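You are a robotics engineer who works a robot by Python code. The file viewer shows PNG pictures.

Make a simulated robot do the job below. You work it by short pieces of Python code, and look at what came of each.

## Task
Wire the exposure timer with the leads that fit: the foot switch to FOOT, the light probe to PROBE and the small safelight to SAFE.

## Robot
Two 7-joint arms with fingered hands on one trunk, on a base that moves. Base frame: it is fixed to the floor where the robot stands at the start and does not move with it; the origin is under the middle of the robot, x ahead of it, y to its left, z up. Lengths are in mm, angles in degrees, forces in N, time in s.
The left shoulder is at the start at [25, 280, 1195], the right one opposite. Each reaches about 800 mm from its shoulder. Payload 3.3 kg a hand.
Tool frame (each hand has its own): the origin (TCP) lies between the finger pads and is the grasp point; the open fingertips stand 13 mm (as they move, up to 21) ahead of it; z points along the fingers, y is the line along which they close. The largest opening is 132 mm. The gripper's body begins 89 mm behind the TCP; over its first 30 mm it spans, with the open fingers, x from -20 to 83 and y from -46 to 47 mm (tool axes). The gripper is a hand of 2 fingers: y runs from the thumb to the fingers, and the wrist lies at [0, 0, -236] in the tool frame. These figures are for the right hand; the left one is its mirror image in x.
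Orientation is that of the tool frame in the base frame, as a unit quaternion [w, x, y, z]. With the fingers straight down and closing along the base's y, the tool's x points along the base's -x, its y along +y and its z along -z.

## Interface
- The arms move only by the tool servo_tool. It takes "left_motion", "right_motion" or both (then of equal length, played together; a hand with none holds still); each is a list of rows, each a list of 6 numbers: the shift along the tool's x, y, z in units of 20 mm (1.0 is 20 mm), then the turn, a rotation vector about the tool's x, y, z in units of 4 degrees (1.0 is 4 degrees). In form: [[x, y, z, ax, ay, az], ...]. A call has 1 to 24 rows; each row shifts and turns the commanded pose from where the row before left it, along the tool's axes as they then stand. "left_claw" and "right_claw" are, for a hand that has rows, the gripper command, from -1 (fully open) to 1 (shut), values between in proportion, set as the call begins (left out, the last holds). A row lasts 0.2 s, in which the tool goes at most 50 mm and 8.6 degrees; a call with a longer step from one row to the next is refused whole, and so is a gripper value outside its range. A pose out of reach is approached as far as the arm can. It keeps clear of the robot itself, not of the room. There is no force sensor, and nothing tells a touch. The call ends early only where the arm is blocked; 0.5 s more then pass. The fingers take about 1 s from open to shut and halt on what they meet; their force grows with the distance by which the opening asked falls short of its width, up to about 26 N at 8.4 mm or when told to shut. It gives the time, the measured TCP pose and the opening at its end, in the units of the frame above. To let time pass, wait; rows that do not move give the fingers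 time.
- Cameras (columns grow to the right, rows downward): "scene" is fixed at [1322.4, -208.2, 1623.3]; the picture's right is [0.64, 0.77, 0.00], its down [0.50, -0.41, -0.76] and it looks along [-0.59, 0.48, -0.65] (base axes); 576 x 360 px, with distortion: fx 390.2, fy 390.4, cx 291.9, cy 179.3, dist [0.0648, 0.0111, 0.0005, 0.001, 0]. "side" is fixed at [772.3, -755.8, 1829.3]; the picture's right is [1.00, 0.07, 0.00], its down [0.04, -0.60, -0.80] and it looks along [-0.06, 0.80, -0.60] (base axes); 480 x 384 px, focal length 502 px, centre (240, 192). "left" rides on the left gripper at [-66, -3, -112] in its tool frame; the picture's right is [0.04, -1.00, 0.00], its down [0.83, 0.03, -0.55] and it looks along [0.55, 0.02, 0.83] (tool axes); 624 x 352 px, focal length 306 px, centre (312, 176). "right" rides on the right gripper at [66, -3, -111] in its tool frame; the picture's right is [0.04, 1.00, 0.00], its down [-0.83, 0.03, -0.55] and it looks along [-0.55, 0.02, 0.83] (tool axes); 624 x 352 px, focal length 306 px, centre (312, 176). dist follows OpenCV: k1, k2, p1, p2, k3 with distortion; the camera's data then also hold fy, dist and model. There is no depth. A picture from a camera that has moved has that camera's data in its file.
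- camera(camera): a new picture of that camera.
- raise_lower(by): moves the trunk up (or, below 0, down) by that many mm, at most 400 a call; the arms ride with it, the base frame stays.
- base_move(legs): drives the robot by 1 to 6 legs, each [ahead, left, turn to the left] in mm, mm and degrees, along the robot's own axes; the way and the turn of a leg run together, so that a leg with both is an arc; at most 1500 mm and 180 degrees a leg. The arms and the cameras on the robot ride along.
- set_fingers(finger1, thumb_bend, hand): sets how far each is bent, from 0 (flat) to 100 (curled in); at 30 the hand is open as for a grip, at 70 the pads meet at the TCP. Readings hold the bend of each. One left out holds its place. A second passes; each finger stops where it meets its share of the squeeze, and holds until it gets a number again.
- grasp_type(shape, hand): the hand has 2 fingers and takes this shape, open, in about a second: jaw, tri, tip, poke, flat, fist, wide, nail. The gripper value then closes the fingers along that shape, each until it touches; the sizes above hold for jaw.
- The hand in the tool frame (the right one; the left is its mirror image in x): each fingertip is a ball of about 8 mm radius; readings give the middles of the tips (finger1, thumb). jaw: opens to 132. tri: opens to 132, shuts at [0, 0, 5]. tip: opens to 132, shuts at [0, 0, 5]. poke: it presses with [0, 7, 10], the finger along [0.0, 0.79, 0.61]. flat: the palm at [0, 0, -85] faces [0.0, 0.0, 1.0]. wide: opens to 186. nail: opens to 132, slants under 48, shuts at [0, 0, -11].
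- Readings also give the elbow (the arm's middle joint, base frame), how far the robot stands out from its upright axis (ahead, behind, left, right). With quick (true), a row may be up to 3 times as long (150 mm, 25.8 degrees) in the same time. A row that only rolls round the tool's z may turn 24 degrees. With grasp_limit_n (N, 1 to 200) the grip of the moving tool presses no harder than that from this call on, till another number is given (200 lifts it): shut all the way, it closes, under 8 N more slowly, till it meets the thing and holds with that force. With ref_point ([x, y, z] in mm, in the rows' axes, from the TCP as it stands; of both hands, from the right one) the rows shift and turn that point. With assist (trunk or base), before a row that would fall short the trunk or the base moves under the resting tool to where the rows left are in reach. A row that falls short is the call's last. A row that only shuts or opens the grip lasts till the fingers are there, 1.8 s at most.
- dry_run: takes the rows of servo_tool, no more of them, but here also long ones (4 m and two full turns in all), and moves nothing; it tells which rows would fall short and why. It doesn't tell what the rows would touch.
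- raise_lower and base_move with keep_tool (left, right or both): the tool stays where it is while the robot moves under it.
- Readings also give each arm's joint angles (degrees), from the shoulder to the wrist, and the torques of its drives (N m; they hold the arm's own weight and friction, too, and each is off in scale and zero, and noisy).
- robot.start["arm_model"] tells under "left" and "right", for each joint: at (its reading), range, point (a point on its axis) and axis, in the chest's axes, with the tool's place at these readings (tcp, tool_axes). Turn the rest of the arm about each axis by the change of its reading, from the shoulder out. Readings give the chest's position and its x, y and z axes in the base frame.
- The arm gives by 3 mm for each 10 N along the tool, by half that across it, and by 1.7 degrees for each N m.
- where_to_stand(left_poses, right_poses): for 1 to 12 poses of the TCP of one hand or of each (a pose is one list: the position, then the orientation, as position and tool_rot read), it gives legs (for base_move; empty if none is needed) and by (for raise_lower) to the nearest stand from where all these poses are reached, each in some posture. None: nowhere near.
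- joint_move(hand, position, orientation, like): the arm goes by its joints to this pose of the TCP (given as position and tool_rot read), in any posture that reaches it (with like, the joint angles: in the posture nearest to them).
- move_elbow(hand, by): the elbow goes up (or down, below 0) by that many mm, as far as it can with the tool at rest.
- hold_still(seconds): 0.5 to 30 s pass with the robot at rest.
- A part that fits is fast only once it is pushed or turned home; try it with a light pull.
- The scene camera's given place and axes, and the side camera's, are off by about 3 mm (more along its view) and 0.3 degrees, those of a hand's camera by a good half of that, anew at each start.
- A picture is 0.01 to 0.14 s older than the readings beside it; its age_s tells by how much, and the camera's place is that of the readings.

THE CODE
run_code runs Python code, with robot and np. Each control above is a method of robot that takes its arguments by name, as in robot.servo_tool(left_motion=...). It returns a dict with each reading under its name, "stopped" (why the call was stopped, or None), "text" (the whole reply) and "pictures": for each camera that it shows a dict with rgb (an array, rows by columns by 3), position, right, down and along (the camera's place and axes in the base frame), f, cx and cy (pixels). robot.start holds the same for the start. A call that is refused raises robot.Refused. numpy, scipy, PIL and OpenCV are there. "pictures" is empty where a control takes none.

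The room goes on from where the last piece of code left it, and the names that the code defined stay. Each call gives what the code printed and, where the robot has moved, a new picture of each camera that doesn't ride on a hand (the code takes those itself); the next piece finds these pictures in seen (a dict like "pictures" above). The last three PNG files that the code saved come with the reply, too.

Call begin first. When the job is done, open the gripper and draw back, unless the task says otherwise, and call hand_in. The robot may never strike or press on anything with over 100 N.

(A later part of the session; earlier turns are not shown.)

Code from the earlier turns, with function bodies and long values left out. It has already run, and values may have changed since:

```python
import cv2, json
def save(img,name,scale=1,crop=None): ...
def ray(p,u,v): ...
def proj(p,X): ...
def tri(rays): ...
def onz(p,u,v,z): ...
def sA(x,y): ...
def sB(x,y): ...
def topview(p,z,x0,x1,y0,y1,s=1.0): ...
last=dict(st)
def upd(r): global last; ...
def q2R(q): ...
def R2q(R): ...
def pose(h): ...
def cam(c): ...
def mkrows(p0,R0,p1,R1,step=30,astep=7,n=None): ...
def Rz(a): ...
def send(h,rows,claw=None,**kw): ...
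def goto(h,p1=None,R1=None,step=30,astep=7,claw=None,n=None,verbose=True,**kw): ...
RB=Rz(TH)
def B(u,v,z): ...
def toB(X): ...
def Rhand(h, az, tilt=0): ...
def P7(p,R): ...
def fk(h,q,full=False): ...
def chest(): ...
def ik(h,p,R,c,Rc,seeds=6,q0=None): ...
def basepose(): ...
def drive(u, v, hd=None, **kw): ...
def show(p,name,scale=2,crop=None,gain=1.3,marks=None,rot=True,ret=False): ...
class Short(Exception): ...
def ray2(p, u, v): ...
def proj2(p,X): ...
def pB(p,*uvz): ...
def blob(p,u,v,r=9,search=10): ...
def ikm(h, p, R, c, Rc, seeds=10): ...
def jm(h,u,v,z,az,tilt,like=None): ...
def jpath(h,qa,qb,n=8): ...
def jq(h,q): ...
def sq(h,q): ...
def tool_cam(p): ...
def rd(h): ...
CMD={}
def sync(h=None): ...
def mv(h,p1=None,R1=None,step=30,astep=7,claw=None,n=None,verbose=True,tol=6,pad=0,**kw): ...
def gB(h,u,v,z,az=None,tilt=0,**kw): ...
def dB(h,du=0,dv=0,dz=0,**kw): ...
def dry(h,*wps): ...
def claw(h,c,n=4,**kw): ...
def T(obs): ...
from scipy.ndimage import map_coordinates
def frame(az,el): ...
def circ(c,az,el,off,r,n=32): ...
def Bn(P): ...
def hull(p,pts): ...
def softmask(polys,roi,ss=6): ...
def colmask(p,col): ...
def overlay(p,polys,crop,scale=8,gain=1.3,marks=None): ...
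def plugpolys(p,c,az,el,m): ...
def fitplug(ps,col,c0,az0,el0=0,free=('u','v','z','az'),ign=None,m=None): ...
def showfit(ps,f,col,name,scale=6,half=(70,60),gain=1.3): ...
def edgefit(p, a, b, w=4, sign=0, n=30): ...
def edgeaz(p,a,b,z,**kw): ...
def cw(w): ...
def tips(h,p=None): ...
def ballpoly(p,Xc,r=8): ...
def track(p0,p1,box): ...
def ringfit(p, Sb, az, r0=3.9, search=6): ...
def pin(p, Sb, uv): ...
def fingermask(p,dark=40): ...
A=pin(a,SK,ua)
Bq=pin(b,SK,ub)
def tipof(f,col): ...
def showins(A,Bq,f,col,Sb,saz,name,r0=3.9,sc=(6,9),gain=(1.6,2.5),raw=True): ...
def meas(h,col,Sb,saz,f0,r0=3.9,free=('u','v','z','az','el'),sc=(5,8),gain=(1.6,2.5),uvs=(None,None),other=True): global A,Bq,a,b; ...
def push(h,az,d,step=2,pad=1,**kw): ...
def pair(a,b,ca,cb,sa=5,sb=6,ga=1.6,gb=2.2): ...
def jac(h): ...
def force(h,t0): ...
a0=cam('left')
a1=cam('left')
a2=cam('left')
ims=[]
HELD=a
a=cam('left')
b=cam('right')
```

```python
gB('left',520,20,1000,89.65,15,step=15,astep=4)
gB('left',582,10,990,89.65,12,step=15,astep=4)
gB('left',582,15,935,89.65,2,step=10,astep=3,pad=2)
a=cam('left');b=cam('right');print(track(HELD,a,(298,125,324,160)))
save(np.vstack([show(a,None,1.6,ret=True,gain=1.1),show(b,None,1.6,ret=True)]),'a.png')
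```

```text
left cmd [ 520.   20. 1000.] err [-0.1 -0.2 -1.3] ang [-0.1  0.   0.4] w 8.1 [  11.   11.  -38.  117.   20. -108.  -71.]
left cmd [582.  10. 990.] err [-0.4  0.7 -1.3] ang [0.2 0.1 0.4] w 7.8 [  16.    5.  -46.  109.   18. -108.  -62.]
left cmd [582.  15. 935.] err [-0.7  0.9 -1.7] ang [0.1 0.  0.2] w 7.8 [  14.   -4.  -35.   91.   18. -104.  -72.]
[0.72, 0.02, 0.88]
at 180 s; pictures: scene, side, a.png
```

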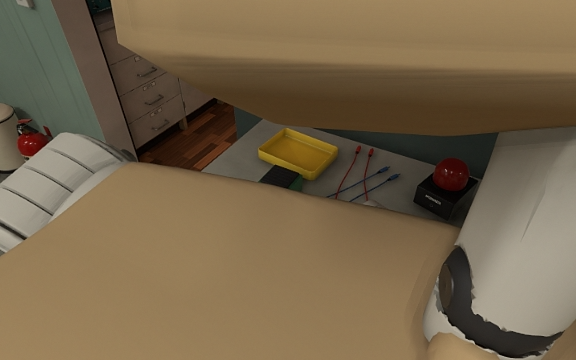

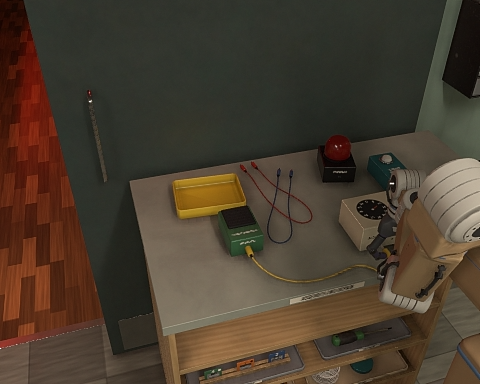

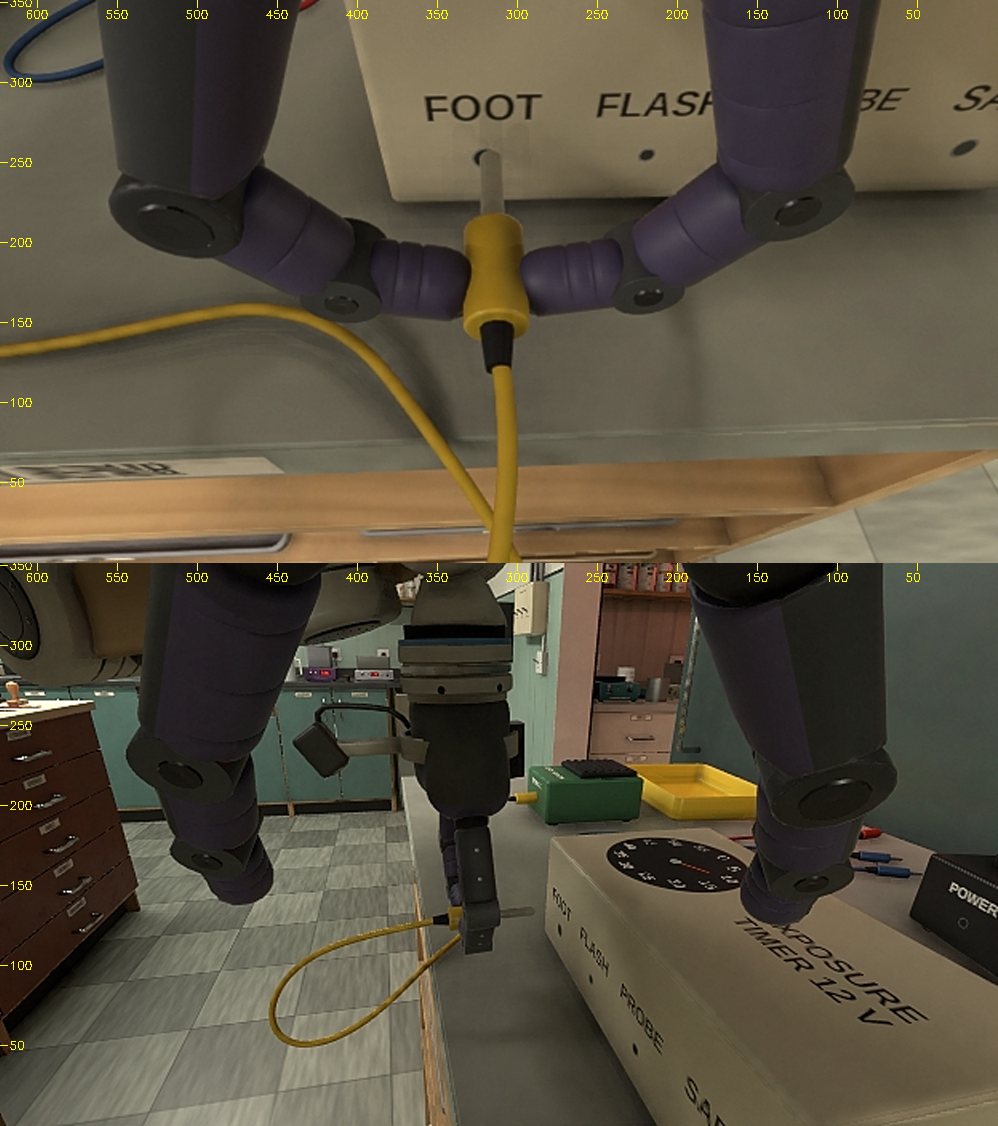

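```python
claw('right',cw(95))
gB('right',730,-5,1000,170,35)
gB('right',700,-5,962,170,35,step=12)
gB('left',581,26,917,89.65,2,step=6,pad=2)
SK=np.array([582.2,84.3,926.5]);RINGV=[0.2,1]
f=meas('left','y',SK,89.65,dict(u=582,v=28,z=927,az=89.65,el=0),sc=(4,8),gain=(1.3,2.2))
```

```text
right w 94.4 [[-0.2, 56.2, 5.3], [-0.4, -56.3, 4.1]] [41.0, 42.0]
right cmd [ 730.   -5. 1000.] err [-1.1  1.1  1.1] ang [ 0.3 -0.   0. ] w 94.1 [  80.   27. -116.  109.  -28.  -15.  -12.]
right cmd [700.  -5. 962.] err [-2.3  0.9  1.2] ang [ 0.2  0.  -0. ] w 94.1 [  74.   20. -116.  100.  -25.  -16.  -14.]
left cmd [581.  26. 917.] err [-2.4  0.7 -0.7] ang [ 0.1 -0.1  0.1] w 7.8 [  15.   -5.  -33.   86.   17. -100.  -74.]
socket px other [233.56, 180.66] 0.84
socket px own [316.34, 267.06] 0.92
{'u': 581.09, 'v': 28.57, 'z': 926.46, 'az': 89.35, 'el': 4.02, 'r': 7.55, 'L': 28.0}
tip-socket: along -11.84 left 0.54 up 3.04
at 185 s; pictures: scene, side, a.png
```

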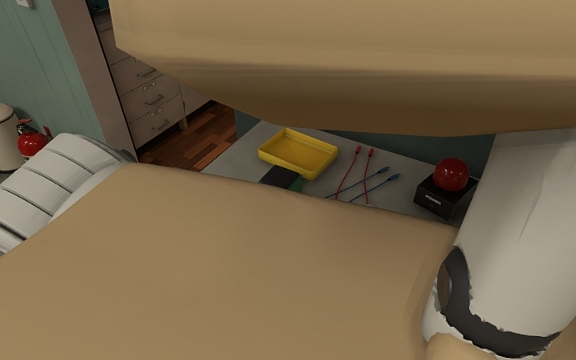

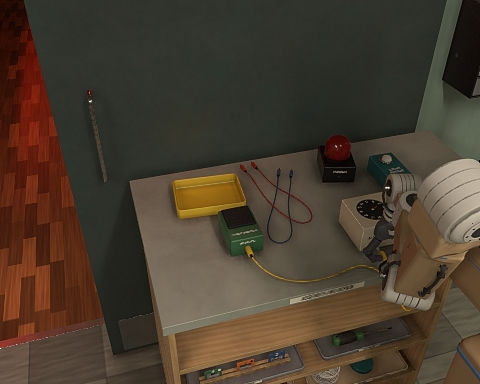

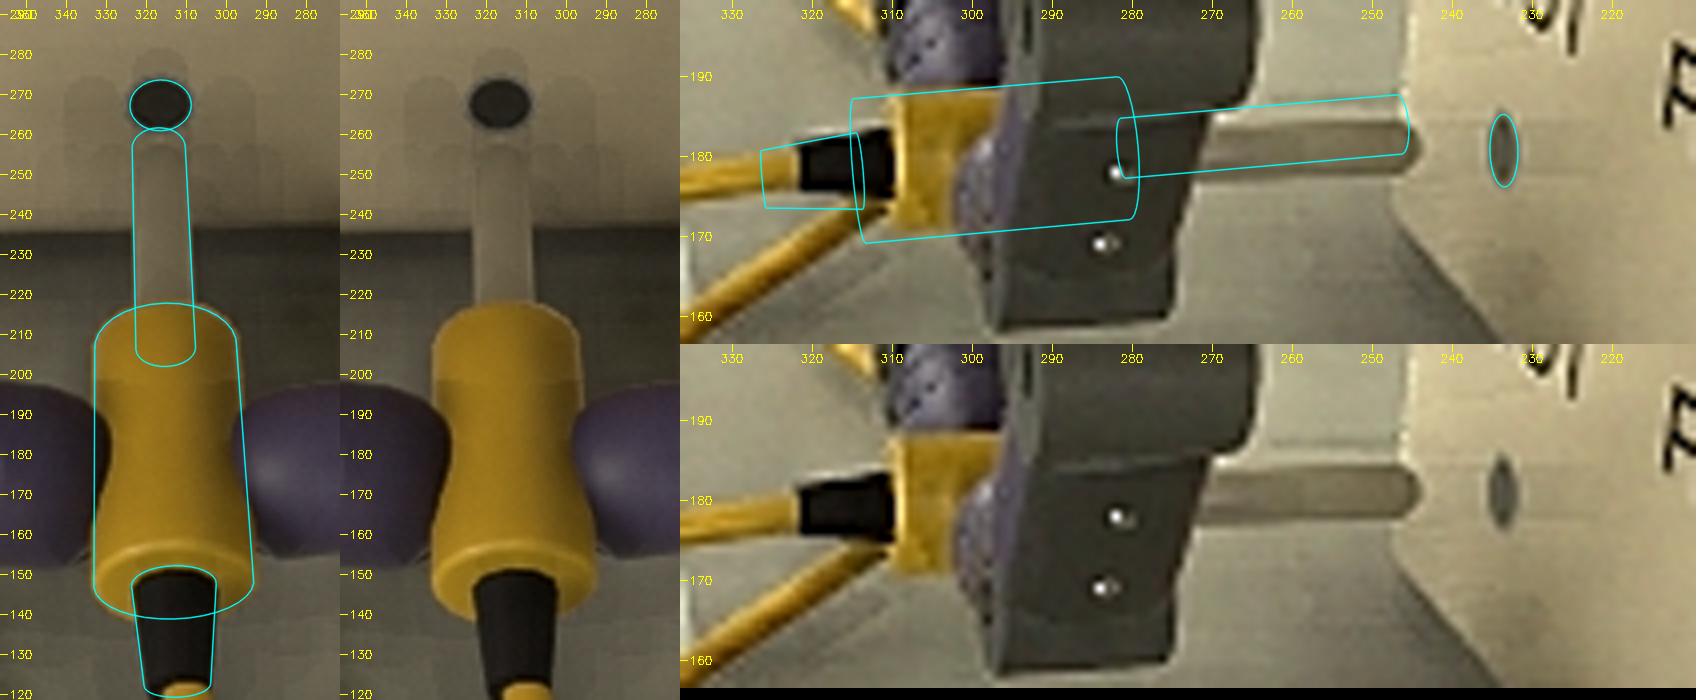

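```python
def plane(p,pts):
    ds=np.array([ray2(p,*q)[1]@RB for q in pts]);n=np.linalg.svd(ds)[2][-1];return n,toB(p['position'])
def axis2(A,ptsA,Bq,ptsB,tipB,Sb,saz):
    n1,o1=plane(A,ptsA);n2,o2=plane(Bq,ptsB);d=np.cross(n1,n2);d/=np.linalg.norm(d);D,s,w=frame(saz,0)
    if d@D<0:d=-d
    X=np.linalg.solve(np.stack([n1,n2,D]),[n1@o1,n2@o2,D@Sb])
    o,r=ray2(Bq,*tipB);o=toB(o);r=r@RB;T=o+r*((o1-o)@n1)/(r@n1)
    e=X-Sb;et=T-Sb
    print('axis az %.2f el %.2f; at face: left %.2f up %.2f; tip: along %.2f left %.2f up %.2f'%(np.degrees(np.arctan2(d[1],d[0])),np.degrees(np.arcsin(d[2])),e@s,e@w,et@D,et@s,et@w))
    return T,d
def ownpts(A,f,col):
    c=np.array([f['u'],f['v'],f['z']]);return [pB(A,*(c-10*frame(f['az'],f['el'])[0])),pB(A,*tipof(f,col))]
def profile(p,cols,v0,v1):
    # centre row of a dark/bright bar in given columns, by its two strongest edges
    g=p['rgb'].astype(np.float32).mean(2);out=[]
    for c in cols:
        vs=np.arange(v0,v1,0.1);val=map_coordinates(cv2.blur(g,(3,1)),[vs,np.full_like(vs,c)],order=3);d=np.gradient(val)
        out.append((c,round(float(vs[d.argmax()]+vs[d.argmin()])/2,2),round(abs(float(vs[d.argmax()]-vs[d.argmin()])),1)))
    return out
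pr=profile(b,[249,252,256,260,264,268],174,187)+profile(b,[314,317,320],174.5,186);print(pr)
T,d=axis2(A,ownpts(A,f,'y'),Bq,[q[:2] for q in pr],(244,181.2),SK,89.65)
```

```text
[(249, 181.0, 7.0), (252, 181.0, 7.0), (256, 180.95, 7.1), (260, 180.9, 7.0), (264, 180.15, 6.9), (268, 184.85, 1.5), (314, 178.9, 7.8), (317, 178.95, 7.1), (320, 178.85, 6.7)]
axis az 89.32 el 1.11; at face: left 0.45 up 1.33; tip: along -9.22 left 0.49 up 0.51
at 185 s; pictures: none, as the robot has not moved
```

```python
pr=[q for q in pr if q[2]>4]
T,d=axis2(A,ownpts(A,f,'y'),Bq,[q[:2] for q in pr],(244,181.2),SK,89.65)
e=T-SK
dB('left',-e[0]+0.0,0,-e[2],verbose=False)
b0=b;a0=a
push('left',89.65,7.5);tq0=np.array(last['left_joint torques'])
a1=cam('left');b1=cam('right')
push('left',89.65,7,step=1.5)
a=cam('left');b=cam('right')
print('timer moved',track(b0,b,(175,170,225,215)),'plug in hand',track(a0,a,(298,125,324,160)),force('left',tq0))
save(np.vstack([pair(a1,b1,(275,205,360,285),(200,150,330,215)),pair(a,b,(275,205,360,285),(200,150,330,215))]),'a.png')
```

```text
axis az 89.31 el 0.72; at face: left 0.44 up 0.62; tip: along -9.22 left 0.49 up 0.51
left cmd [581.6  33.5 916.5] err [-1.6  1.2  0.1] ang [0.1 0.  0.2] w 7.8 [ 16.  -6. -32.  84.  16. -99. -74.]
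left cmd [581.6  40.5 916.5] err [ 1.   0.  -0.7] ang [ 0.2 -0.2  0.2] w 7.7 [ 17.  -6. -31.  82.  16. -98. -74.]
timer moved [-0.09, 0.02, 0.97] plug in hand [-0.23, 0.06, 0.99] [-1.5 -1.   1.5]
at 188 s; pictures: scene, side, a.png
```

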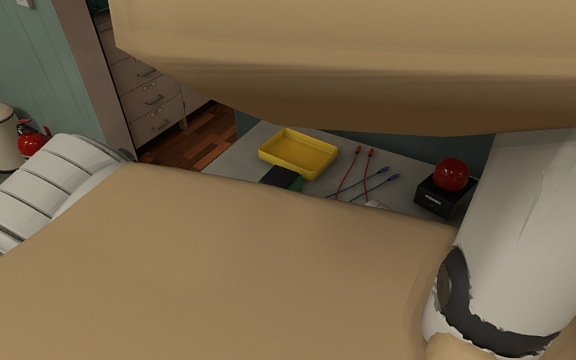

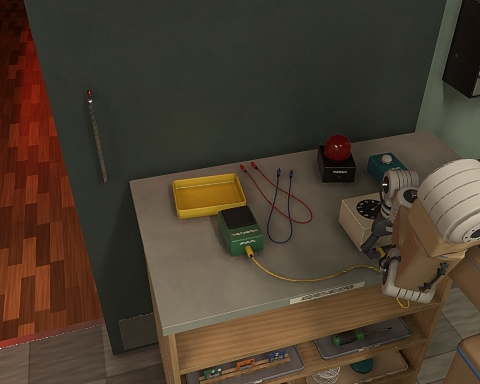

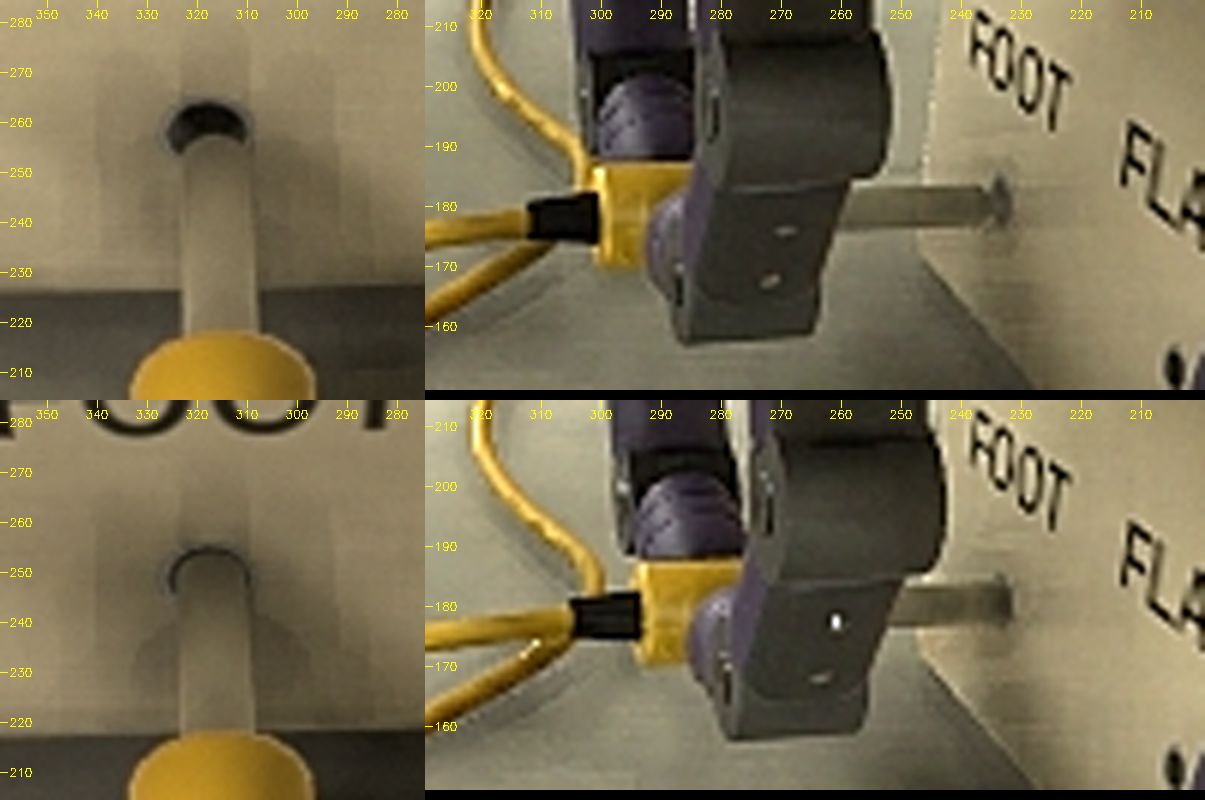

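```python
def pushloop(h,az,steps,box,devbox,inbox,Fmax=13,oc=True):
    global a,b
    oh='left' if h=='right' else 'right';box=np.array(box,float);tot=0;D=frame(az,0)[0]
    for d in steps:
        bp=b
        push(h,az,d,step=1.5,verbose=False,tol=14)
        a=cam(h);F=force(h,tq0);ph=track(a0,a,inbox);s=''
        if oc:
            b=cam(oh);pg=track(bp,b,np.round(box).astype(int));box+=[pg[0],pg[1]]*2;tot+=pg[0];dv=track(b0,b,devbox)
            s='plug step %s total %.1f device %s'%(pg,tot,dv)
        else:
            s='device in own %s'%track(ap[0],a,devbox);dv=[0]
        print(toB(CMD[h][0]),toB(pose(h)[0]),s,'in hand',ph,'F',F,'w',last[h+'_width'])
        if F@D>Fmax or abs(dv[0])>1.5 or abs(ph[1])>5: break
    return box
bx=pushloop('left',89.65,[4,4,4,3,3,3,2,2,2,2,2,1.5,1.5],(287,171,308,185),(165,170,205,215),(298,125,324,160))
save(pair(a,b,(260,120,365,260),(180,140,320,230)),'a.png')
```

```text
[581.7  44.5 916.5] [580.2  44.8 915.9] plug step [-5.82, 0.63, 0.87] total -5.8 device [-0.04, 0.03, 0.99] in hand [0.02, 0.06, 0.99] F [-1.   1.2 -0. ] w 7.7
[581.7  48.5 916.5] [579.6  48.2 915.8] plug step [-3.67, 1.04, 0.91] total -9.5 device [-0.14, 0.05, 0.97] in hand [0.03, -0.07, 1.0] F [-0.3  4.2  1.4] w 7.9
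[581.7  52.5 916.5] [580.1  53.  915.4] plug step [-5.27, -1.17, 0.89] total -14.8 device [-0.09, 0.0, 0.98] in hand [0.1, -0.47, 0.98] F [-0.4  3.8  1.7] w 7.9
[581.7  55.5 916.5] [580.1  53.1 916.3] plug step [-1.22, 0.93, 0.93] total -16.0 device [-0.1, 0.03, 0.97] in hand [0.05, -0.29, 0.99] F [-0.5  4.2  0.9] w 7.9
[581.7  58.5 916.5] [580.7  56.1 917.2] plug step [-1.96, 0.24, 0.93] total -17.9 device [-0.27, 0.04, 0.92] in hand [-0.08, -0.83, 0.99] F [0.  8.3 0.8] w 7.9
[581.8  61.5 916.5] [580.5  57.1 914.7] plug step [-0.82, -0.59, 0.86] total -18.8 device [-0.24, 0.04, 0.93] in hand [0.14, -1.43, 0.98] F [-0.6 10.3  1.2] w 7.8
[581.8  63.5 916.5] [580.   60.1 915.7] plug step [-3.08, 0.68, 0.88] total -21.8 device [-0.05, -0.02, 0.94] in hand [0.07, -0.97, 0.99] F [-1.   7.5  1. ] w 7.7
[581.8  65.5 916.5] [579.9  61.3 916.6] plug step [-2.91, 0.03, 0.97] total -24.8 device [-0.09, -0.02, 0.89] in hand [0.05, -1.03, 0.99] F [-0.5  8.8  1.3] w 7.7
STOPPED: stopped in row 3 (left hand): the arm was blocked (arm near the robot's body); the commanded pose is now the measured one
time: 198.4
left_position: [1068.3, 215.7, 914.4]
left_tool_rot: [-0.016, 0.565, 0.825, 0.011]
left_width: 7.7
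left_shape: nail
left_bend: [74.0, 57.0]
left_fingertips: [[0.2, 11.0, -10.6], [-0.3, -14.1, -12.3]]
left_joint angles: [20.7, -8.2, -28.0, 76.1, 14.8, -96.2, -75.7]
left_joint torques: [10.83, -4.45, -0.8, 6.64, -0.12, 0.54, -0.16]
left_elbow: [1048.7, -62.2, 1141.8]
right_position: [1201.6, 196.1, 964.1]
right_tool_rot: [0.027, 0.949, 0.094, -0.3]
right_width: 94.1
right_shape: jaw
right_bend: [41.0, 42.0]
right_fingertips: [[-0.2, 56.2, 5.3], [-0.4, -56.3, 4.1]]
right_joint angles: [73.6, 20.4, -115.7, 99.9, -24.7, -15.6, -14.1]
right_joint torques: [11.49, 0.7, 5.53, 1.44, 0.84,
Traceback (most recent call last):
  File "code54", line 7, in pushloop
    push(h,az,d,step=1.5,verbose=False,tol=14)
    ~~~~^^^^^^^^^^^^^^^^^^^^^^^^^^^^^^^^^^^^^^
  File "code36", line 3, in push
    v=frame(az,0)[0]*d;return dB(h,*v,step=step,pad=pad,**kw)
                              ~~^^^^^^^^^^^^^^^^^^^^^^^^^^^^^
  File "code25", line 17, in dB
    def dB(h,du=0,dv=0,dz=0,**kw): return mv(h,CMD[h][0]+RB@np.array([du,dv,dz],float),None,**kw)
                                          ~~^^^^^^^^^^^^^^^^^^^^^^^^^^^^^^^^^^^^^^^^^^^^^^^^^^^^^
  File "code25", line 14, in mv
    print(r['text'][:700]);sync(h);raise Short()
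                                   ^^^^^^^^^^^^^
Short
at 198 s; pictures: scene, side
```

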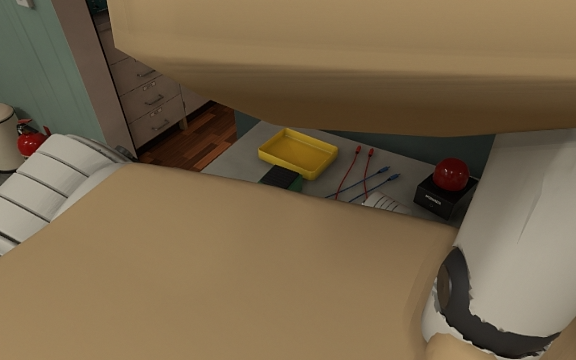

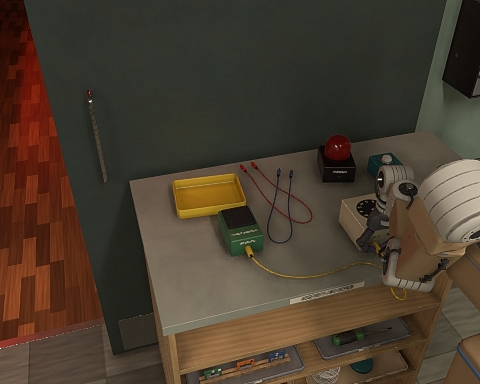

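```python
print(toB(pose('left')[0]),toB(last['left_elbow']),force('left',tq0))
r=robot.dry_run(left_motion=mkrows(*CMD['left'],CMD['left'][0]+RB@[0,12,0],CMD['left'][1],2));print(r['text'])
a=cam('left');b=cam('right')
save(pair(a,b,(260,120,365,260),(180,140,320,230)),'a.png')
```

```text
[581.8  62.6 914.4] [ 462.6 -189.2 1141.8] [-0.9  2.   2. ]
every row is in reach
left fingertips at the last pose, as now bent (base frame): [[1072.0, 230.0, 927.0], [1049.0, 221.0, 928.0]]
at 198 s; pictures: scene, side, a.png
```

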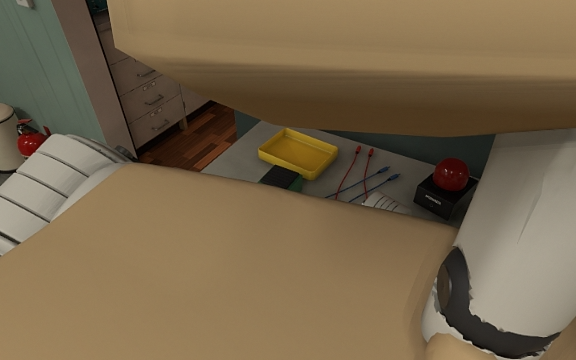

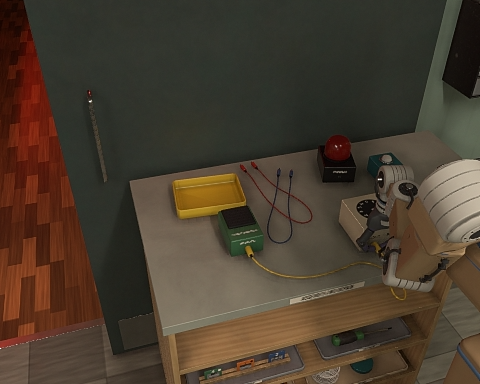

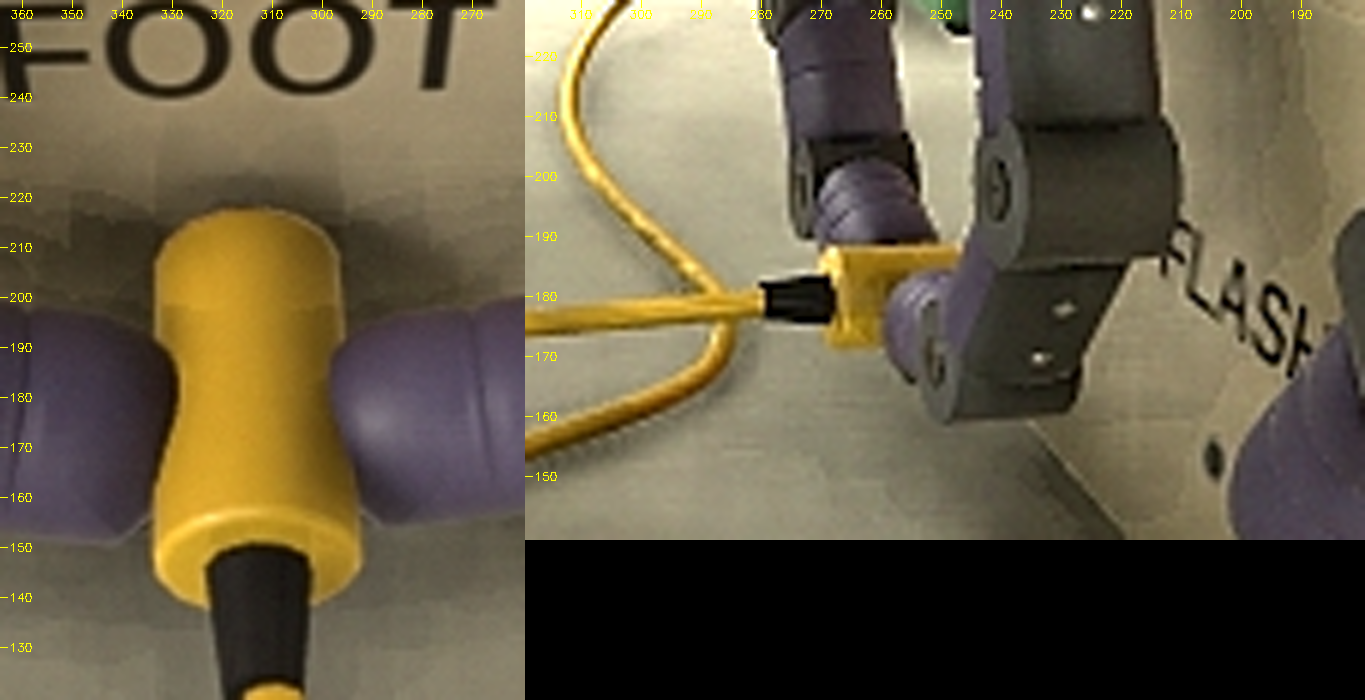

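```python
bx=pushloop('left',89.65,[2,2,1.5,1.5,1.5,1.5],(262,172,282,186),(165,200,205,235),(298,125,324,160),Fmax=14)
save(pair(a,b,(260,120,365,260),(180,140,320,230)),'a.png')
```

```text
STOPPED: stopped in row 2 (left hand): the arm was blocked (arm near the robot's body); the commanded pose is now the measured one
time: 199.1
left_position: [1068.4, 215.6, 914.4]
left_tool_rot: [-0.016, 0.565, 0.825, 0.011]
left_width: 7.7
left_shape: nail
left_bend: [74.0, 57.0]
left_fingertips: [[0.2, 11.0, -10.6], [-0.3, -14.1, -12.3]]
left_joint angles: [20.7, -8.2, -28.0, 76.2, 14.8, -96.3, -75.6]
left_joint torques: [9.97, -4.26, -0.44, 5.57, -0.1, 0.18, -0.17]
left_elbow: [1052.7, -67.6, 1145.0]
right_position: [1201.8, 196.1, 964.1]
right_tool_rot: [0.027, 0.949, 0.094, -0.3]
right_width: 94.1
right_shape: jaw
right_bend: [41.0, 42.0]
right_fingertips: [[-0.2, 56.2, 5.3], [-0.4, -56.3, 4.1]]
right_joint angles: [73.6, 20.4, -115.7, 100.0, -24.7, -15.6, -14.1]
right_joint torques: [11.49, 0.36, 5.42, 1.42, 0.83
Traceback (most recent call last):
  File "code54", line 7, in pushloop
    push(h,az,d,step=1.5,verbose=False,tol=14)
    ~~~~^^^^^^^^^^^^^^^^^^^^^^^^^^^^^^^^^^^^^^
  File "code36", line 3, in push
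    v=frame(az,0)[0]*d;return dB(h,*v,step=step,pad=pad,**kw)
                              ~~^^^^^^^^^^^^^^^^^^^^^^^^^^^^^
  File "code25", line 17, in dB
    def dB(h,du=0,dv=0,dz=0,**kw): return mv(h,CMD[h][0]+RB@np.array([du,dv,dz],float),None,**kw)
                                          ~~^^^^^^^^^^^^^^^^^^^^^^^^^^^^^^^^^^^^^^^^^^^^^^^^^^^^^
  File "code25", line 14, in mv
    print(r['text'][:700]);sync(h);raise Short()
                                   ^^^^^^^^^^^^^
Short
at 199 s; pictures: scene, side
```

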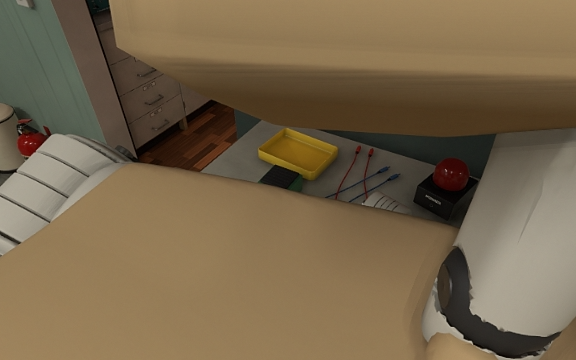

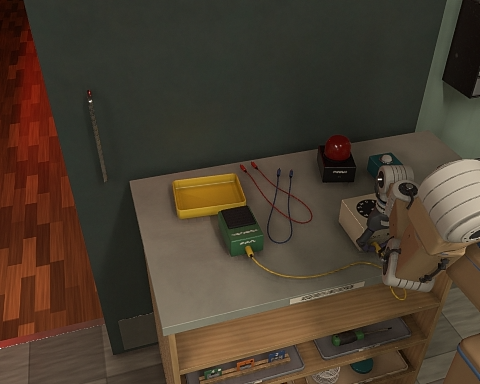

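```python
dB('right',40,-3,5,step=15,pad=1)
b0=b=cam('right');a=cam('left')
show(b,'b.png',5,(190,130,330,220),gain=2)
uv=pB(b,582,56,927);print(uv)
bx=pushloop('left',89.65,[2,2,1.5,1.5,1.5,1.5],(int(uv[0]-6),int(uv[1]-8),int(uv[0]+14),int(uv[1]+7)),(165,200,205,235),(298,125,324,160),Fmax=14)
save(pair(a,b,(260,120,365,260),(180,140,320,230)),'a.png')
```

```text
right cmd [740.  -8. 967.] err [-1.9  0.5  1.4] ang [ 0.3  0.  -0.1] w 94.1 [  75.   28. -117.  105.  -24.  -15.  -17.]
[270.9 187.6]
[581.9  64.5 914.4] [581.5  62.7 914.2] plug step [0.0, -0.01, 0.98] total 0.0 device [0.08, -0.02, 0.98] in hand [0.21, -0.79, 0.99] F [-1.3  4.7  0.5] w 7.7
[581.9  66.5 914.4] [581.6  63.2 914.4] plug step [-0.15, 0.28, 0.92] total -0.1 device [0.06, -0.02, 0.98] in hand [0.28, -1.23, 0.99] F [-0.3  8.3  1.3] w 7.7
[581.9  68.  914.4] [580.1  65.2 915.1] plug step [-1.88, -0.06, 0.96] total -2.0 device [0.05, -0.02, 0.97] in hand [-0.2, -1.29, 0.99] F [-0.8  8.2  1.3] w 7.7
STOPPED: stopped in row 2 (left hand): the arm was blocked (arm near the robot's body); the commanded pose is now the measured one
time: 203.8
left_position: [1066.0, 217.4, 914.9]
left_tool_rot: [-0.015, 0.565, 0.825, 0.011]
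left_width: 7.7
left_shape: nail
left_bend: [74.0, 57.0]
left_fingertips: [[0.2, 11.0, -10.6], [-0.3, -14.1, -12.3]]
left_joint angles: [21.2, -8.5, -27.6, 75.3, 14.5, -96.0, -75.8]
left_joint torques: [10.78, -4.21, -0.56, 5.77, -0.09, 0.64, -0.18]
left_elbow: [1051.1, -63.2, 1144.2]
right_position: [1239.4, 207.2, 968.4]
right_tool_rot: [0.027, 0.949, 0.094, -0.3]
right_width: 94.1
right_shape: jaw
right_bend: [41.0, 42.0]
right_fingertips: [[-0.2, 56.2, 5.3], [-0.4, -56.3, 4.1]]
right_joint angles: [74.7, 28.0, -116.6, 105.2, -24.0, -14.8, -17.3]
right_joint torques: [10.97, 1.24, 5.25, 1.57, 0.
Traceback (most recent call last):
  File "code54", line 7, in pushloop
    push(h,az,d,step=1.5,verbose=False,tol=14)
    ~~~~^^^^^^^^^^^^^^^^^^^^^^^^^^^^^^^^^^^^^^
  File "code36", line 3, in push
    v=frame(az,0)[0]*d;return dB(h,*v,step=step,pad=pad,**kw)
                              ~~^^^^^^^^^^^^^^^^^^^^^^^^^^^^^
  File "code25", line 17, in dB
    def dB(h,du=0,dv=0,dz=0,**kw): return mv(h,CMD[h][0]+RB@np.array([du,dv,dz],float),None,**kw)
                                          ~~^^^^^^^^^^^^^^^^^^^^^^^^^^^^^^^^^^^^^^^^^^^^^^^^^^^^^
  File "code25", line 14, in mv
    print(r['text'][:700]);sync(h);raise Short()
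                                   ^^^^^^^^^^^^^
Short
at 204 s; pictures: scene, side, b.png
```

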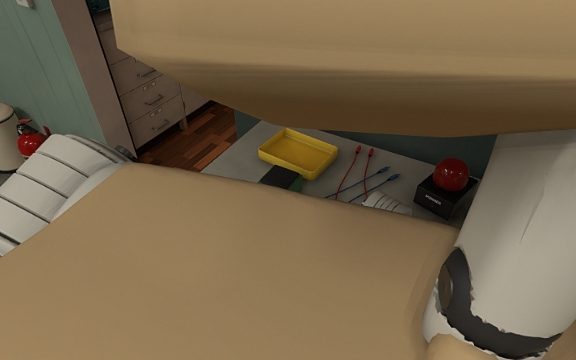

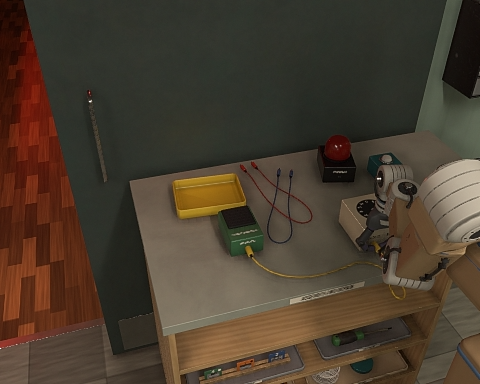

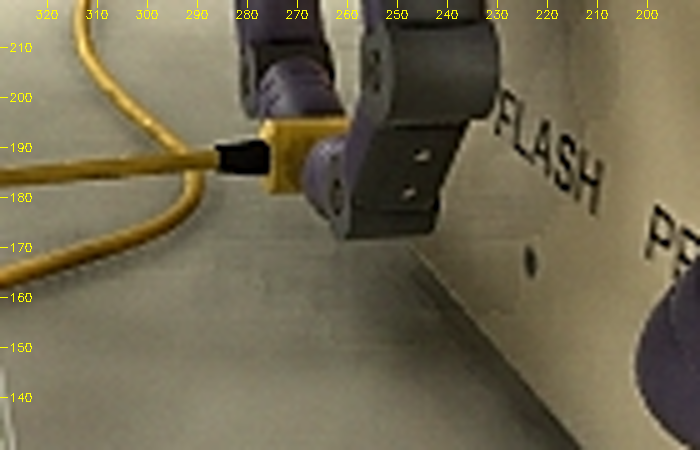

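```python
r=upd(robot.move_elbow(hand='left',by=20));sync('left');print(toB(pose('left')[0]),toB(last['left_elbow']),last['left_joint angles'])
b=cam('right');print(track(b0,b,(265,180,285,195)))
tq0=np.array(last['left_joint torques'])
bx=pushloop('left',89.65,[2,2,1.5,1.5,1.5],(263,180,283,195),(165,200,205,235),(298,125,324,160),Fmax=12)
print(track(b0,b,(265,180,285,195)))
save(pair(a,b,(260,120,365,260),(180,140,320,230)),'a.png')
```

```text
[580.2  65.1 914.9] [ 464.5 -191.  1144.2] [21.3, -8.5, -27.9, 75.1, 15.9, -95.9, -76.7]
[-2.2, -0.02, 0.95]
STOPPED: stopped in row 2 (left hand): the arm was blocked (arm near the robot's body); the commanded pose is now the measured one
time: 206.4
left_position: [1065.9, 217.4, 914.9]
left_tool_rot: [-0.016, 0.565, 0.825, 0.011]
left_width: 7.7
left_shape: nail
left_bend: [74.0, 57.0]
left_fingertips: [[0.2, 11.0, -10.6], [-0.3, -14.1, -12.3]]
left_joint angles: [21.3, -8.5, -27.9, 75.1, 15.9, -95.9, -76.7]
left_joint torques: [11.79, -4.41, -0.32, 6.33, -0.07, 0.65, -0.15]
left_elbow: [1051.1, -63.2, 1144.2]
right_position: [1239.5, 207.1, 968.4]
right_tool_rot: [0.027, 0.949, 0.094, -0.3]
right_width: 94.1
right_shape: jaw
right_bend: [41.0, 42.0]
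right_fingertips: [[-0.2, 56.2, 5.3], [-0.4, -56.3, 4.1]]
right_joint angles: [74.7, 28.0, -116.6, 105.2, -24.0, -14.8, -17.3]
right_joint torques: [11.24, 0.56, 5.17, 1.44, 0.
Traceback (most recent call last):
  File "code54", line 7, in pushloop
    push(h,az,d,step=1.5,verbose=False,tol=14)
    ~~~~^^^^^^^^^^^^^^^^^^^^^^^^^^^^^^^^^^^^^^
  File "code36", line 3, in push
    v=frame(az,0)[0]*d;return dB(h,*v,step=step,pad=pad,**kw)
                              ~~^^^^^^^^^^^^^^^^^^^^^^^^^^^^^
  File "code25", line 17, in dB
    def dB(h,du=0,dv=0,dz=0,**kw): return mv(h,CMD[h][0]+RB@np.array([du,dv,dz],float),None,**kw)
                                          ~~^^^^^^^^^^^^^^^^^^^^^^^^^^^^^^^^^^^^^^^^^^^^^^^^^^^^^
  File "code25", line 14, in mv
    print(r['text'][:700]);sync(h);raise Short()
                                   ^^^^^^^^^^^^^
Short
at 206 s; pictures: scene, side
```

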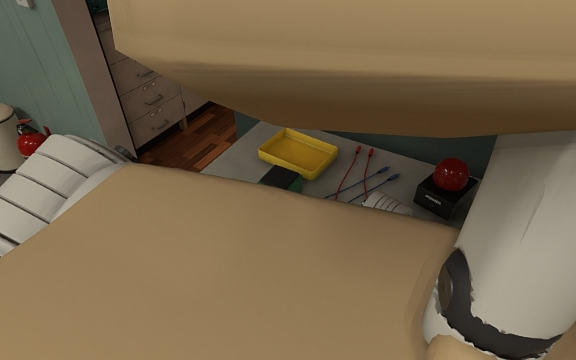

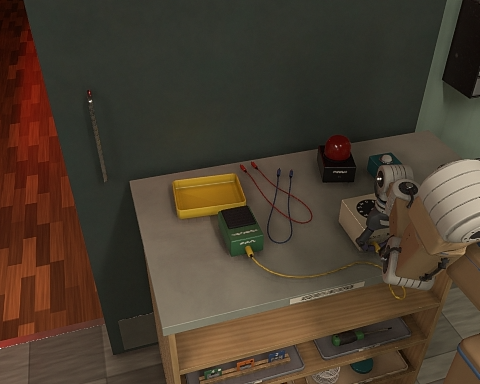

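```python
claw('left',cw(32))
dB('left',-3,-8,45,step=10,pad=1)
b=cam('right')
uv=pB(b,582,70,927)
show(b,'a.png',10,(uv[0]-40,uv[1]-25,uv[0]+50,uv[1]+25),gain=2)
drive(620,-340,keep_tool='both');sync()
print(toB(pose('left')[0]),toB(pose('right')[0]),toB(last['left_elbow']),last['left_joint angles'])
```

```text
left w 33.5 [[0.4, 24.1, -10.6], [-0.1, -25.6, -11.0]] [65.0, 50.0]
left cmd [577.2  57.1 959.9] err [0.2 0.4 1.2] ang [ 0.  -0.   0.1] w 33.5 [  21.   -6.  -30.   86.   16. -106.  -75.]
base [ 679.9 -336.2   90.1] [432.0, 312.0, 336.0, 472.0]
[576.7  56.  961.4] [738.6  -6.7 968.3] [ 452.3 -185.2 1144.3] [22.1, -7.0, -31.0, 85.0, 16.0, -106.0, -73.9]
at 210 s; pictures: scene, side, a.png
```

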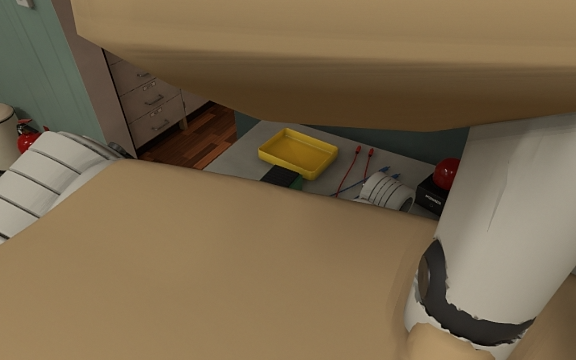

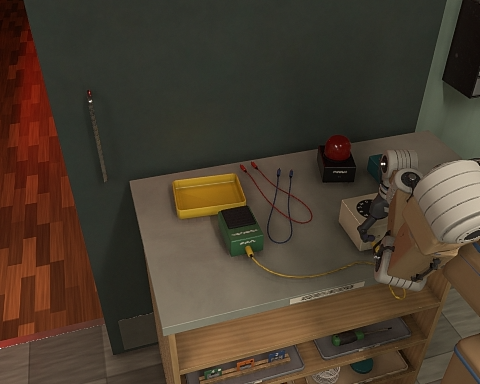

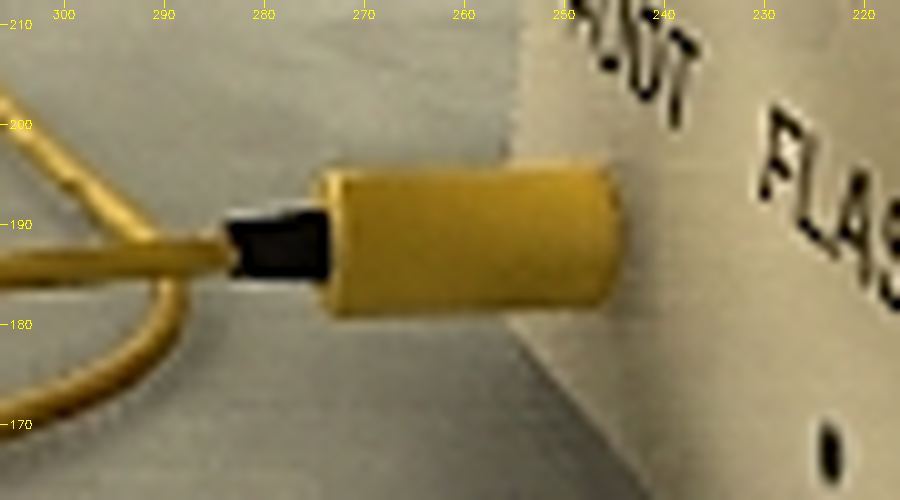

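```python
print(last['text'][:200])
drive(610,-340);sync()
gB('right',740,-8,967,170,35)
gB('left',580,56,960,89.65,2)
gB('left',580.5,64,916,89.65,2,step=10,pad=2)
print(toB(last['left_elbow']))
a=cam('left');b=cam('right')
save(pair(a,b,(260,120,365,260),(190,140,330,230)),'a.png')
```

```text
time: 210.5
left_position: [1066.0, 207.7, 961.4]
left_tool_rot: [-0.016, 0.566, 0.824, 0.011]
left_width: 33.5
left_shape: nail
left_bend: [65.0, 50.0]
left_fingertips: [[0.4, 24.1, -10.6], [-0.1, -2
base [ 613.7 -340.1   90.1] [432.0, 312.0, 339.0, 469.0]
right cmd [740.  -8. 967.] err [ 2.1 -0.9 -1.3] ang [0.3 0.2 0.1] w 94.1 [  76.   42. -119.  108.  -22.   -8.  -27.]
left cmd [580.  56. 960.] err [-69.6  -2.5   1.6] ang [ 0.1 -0.1  0.1] w 33.5 [  22.   -7.  -31.   85.   16. -106.  -74.]
time: 213.7
left_position: [1005.1, 181.2, 961.6]
left_tool_rot: [-0.015, 0.566, 0.824, 0.011]
left_width: 33.5
left_shape: nail
left_bend: [65.0, 50.0]
left_fingertips: [[0.4, 24.1, -10.6], [-0.1, -25.6, -11.0]]
left_joint angles: [22.2, -7.2, -31.1, 84.6, 16.0, -105.8, -73.9]
left_joint torques: [9.99, -4.55, -0.59, 5.11, -0.13, -0.01, -0.2]
left_elbow: [974.9, -89.0, 1144.6]
left hand out of reach, approached as far as the arm can: row 1 (row 1: the arm would meet the robot's body; short by 23.0 mm and 0.0 degrees)
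right_position: [1244.2, 207.3, 966.0]
right_tool_rot: [0.028, 0.949, 0.095, -0.299]
right_width: 94.1
right_shape: jaw
right_bend: [41.0, 42.0]
right_fingertips: [[-0.2, 56.2,
Traceback (most recent call last):
  File "code60", line 5, in <module>
    gB('left',580,56,960,89.65,2)
    ~~^^^^^^^^^^^^^^^^^^^^^^^^^^^
  File "code25", line 16, in gB
    def gB(h,u,v,z,az=None,tilt=0,**kw): return mv(h,B(u,v,z),None if az is None else Rhand(h,az,tilt),**kw)
                                                ~~^^^^^^^^^^^^^^^^^^^^^^^^^^^^^^^^^^^^^^^^^^^^^^^^^^^^^^^^^^
  File "code25", line 14, in mv
    print(r['text'][:700]);sync(h);raise Short()
                                   ^^^^^^^^^^^^^
Short
at 214 s; pictures: scene, side
```

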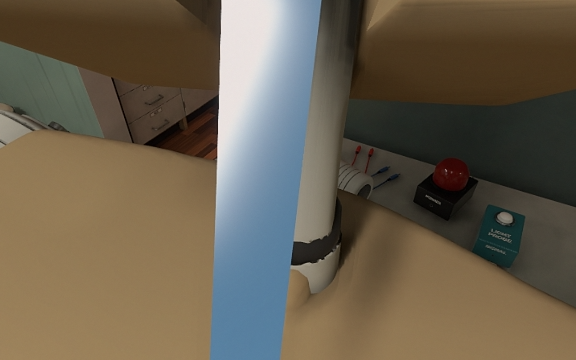

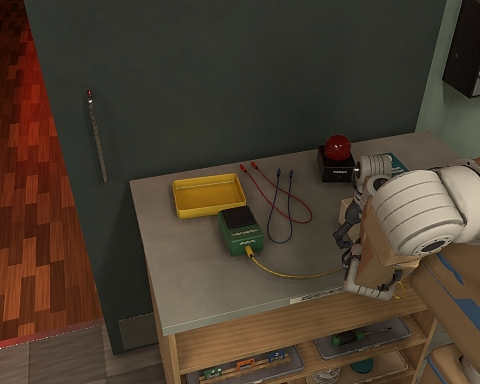

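```python
dB('left',-10,-15,8)
drive(790,-340);sync()
gB('left',580,50,960,89.65,2)
gB('right',740,-8,967,170,35)
gB('left',580.5,64,916,89.65,2,step=10,pad=2)
print(toB(last['left_elbow']))
a=cam('left');b=cam('right')
save(pair(a,b,(260,120,365,260),(190,140,330,230)),'a.png')
```

```text
left cmd [500.4  38.5 969.6] err [ 0.7  0.7 -0.5] ang [0.1 0.1 0.2] w 33.5 [  20.   -5.  -32.   91.   16. -109.  -73.]
base [ 788.5 -341.6   90. ] [417.0, 312.0, 335.0, 532.0]
left cmd [580.  50. 960.] err [ 0.8 -0.6 -0.1] ang [ 0.  -0.1  0.2] w 33.5 [  16.    0.  -17.   96.   13. -109.  -86.]
right cmd [740.  -8. 967.] err [-0.9 -0.6  0.8] ang [-0.   0.1  0. ] w 94.1 [  71.   11. -111.   93.  -29.  -17.  -10.]
left cmd [580.5  64.  916. ] err [-1.3 -0.4  1.5] ang [-0.1 -0.1  0.2] w 33.5 [ 17.  -2. -15.  84.  12. -99. -88.]
[ 526.9 -209.  1134.3]
at 223 s; pictures: scene, side, a.png
```

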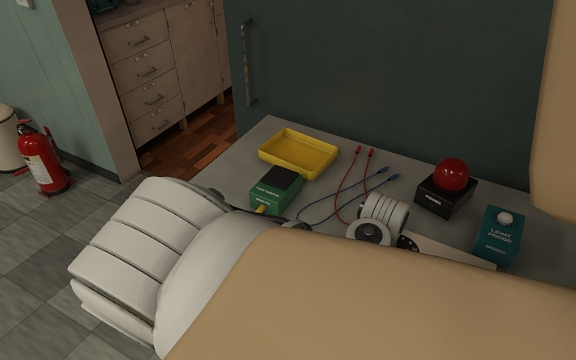

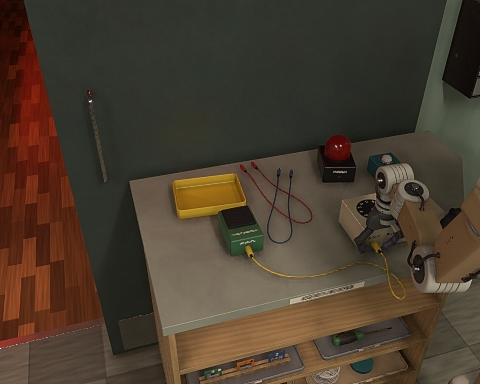

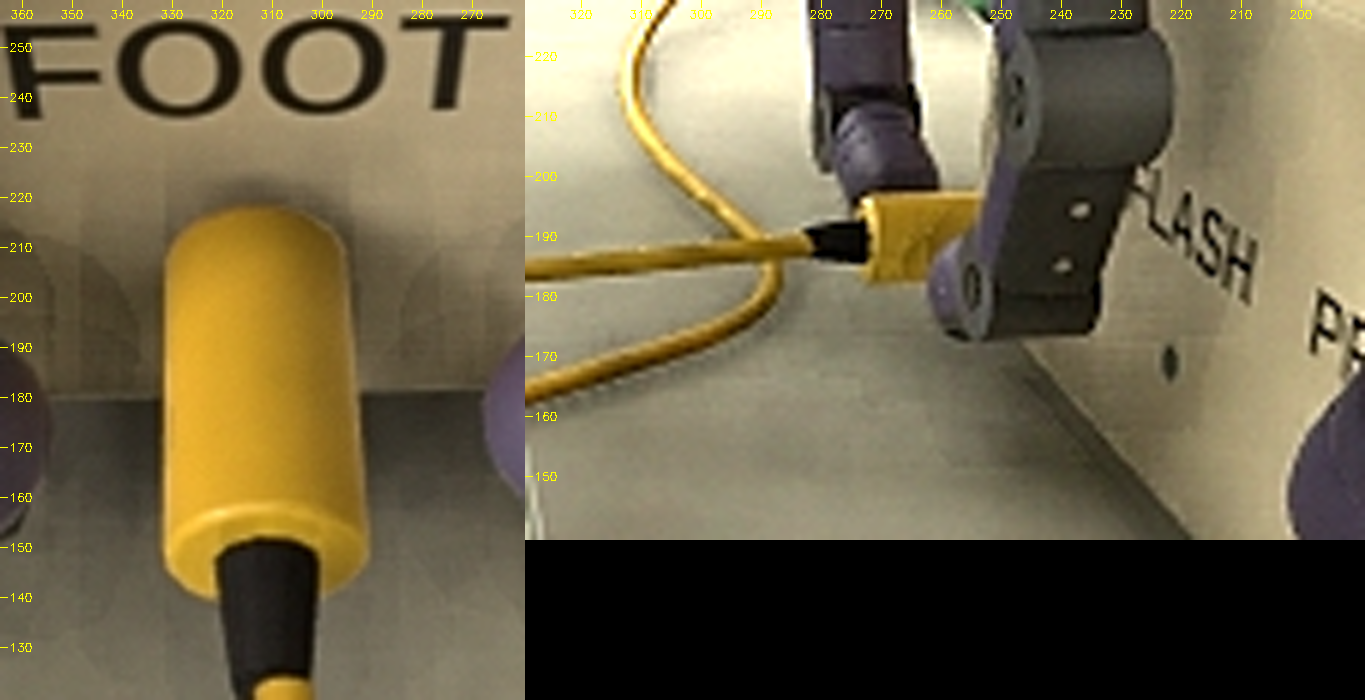

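```python
dB('left',0.5,0,-1,pad=1)
tq0=np.array(last['left_joint torques'])
claw('left',1,n=3,grasp_limit_n=24)
a0=cam('left');b0=b=cam('right')
bx=pushloop('left',89.65,[2,2,1.5,1.5,1.5,1.5,1.5],(265,181,285,196),(165,200,205,235),(298,125,324,160),Fmax=14)
print(track(b0,b,(265,181,285,196)))
save(pair(a,b,(260,120,365,260),(190,140,330,230)),'a.png')
```

```text
left cmd [581.  64. 915.] err [-1.  -0.   0.8] ang [-0.1 -0.1  0.1] w 33.5 [ 17.  -2. -15.  84.  12. -99. -88.]
left w 8.6 [[-0.1, 10.2, -11.6], [0.0, -13.2, -11.5]] [74.0, 56.0]
[581.  66. 915.] [580.   64.2 915.6] plug step [-0.04, 0.03, 0.99] total -0.0 device [-0.03, -0.01, 0.99] in hand [-0.12, -0.73, 0.99] F [-0.9  3.2  0.4] w 8.5
[581.  68. 915.] [580.8  65.4 915.3] plug step [-0.93, -0.47, 0.88] total -1.0 device [-0.03, -0.0, 0.98] in hand [-0.18, -1.7, 0.99] F [ 0.3  6.7 -0.7] w 8.5
[581.   69.5 915. ] [578.2  67.6 914.2] plug step [-0.91, -0.07, 0.98] total -1.9 device [-0.06, -0.01, 0.98] in hand [-0.3, -2.1, 0.99] F [-1.4  7.9  1.7] w 8.3
[581.  71. 915.] [578.2  67.8 914.1] plug step [0.03, 0.03, 0.99] total -1.9 device [-0.05, -0.01, 0.98] in hand [-0.62, -2.76, 0.98] F [-1.1 10.9  1. ] w 8.3
[581.1  72.5 915. ] [580.6  68.1 913.9] plug step [-0.41, -0.24, 0.89] total -2.3 device [0.01, -0.01, 0.99] in hand [-0.67, -3.13, 0.98] F [-0.5 14.8 -2.2] w 8.4
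[-2.21, -0.91, 0.94]
at 229 s; pictures: scene, side, a.png
```

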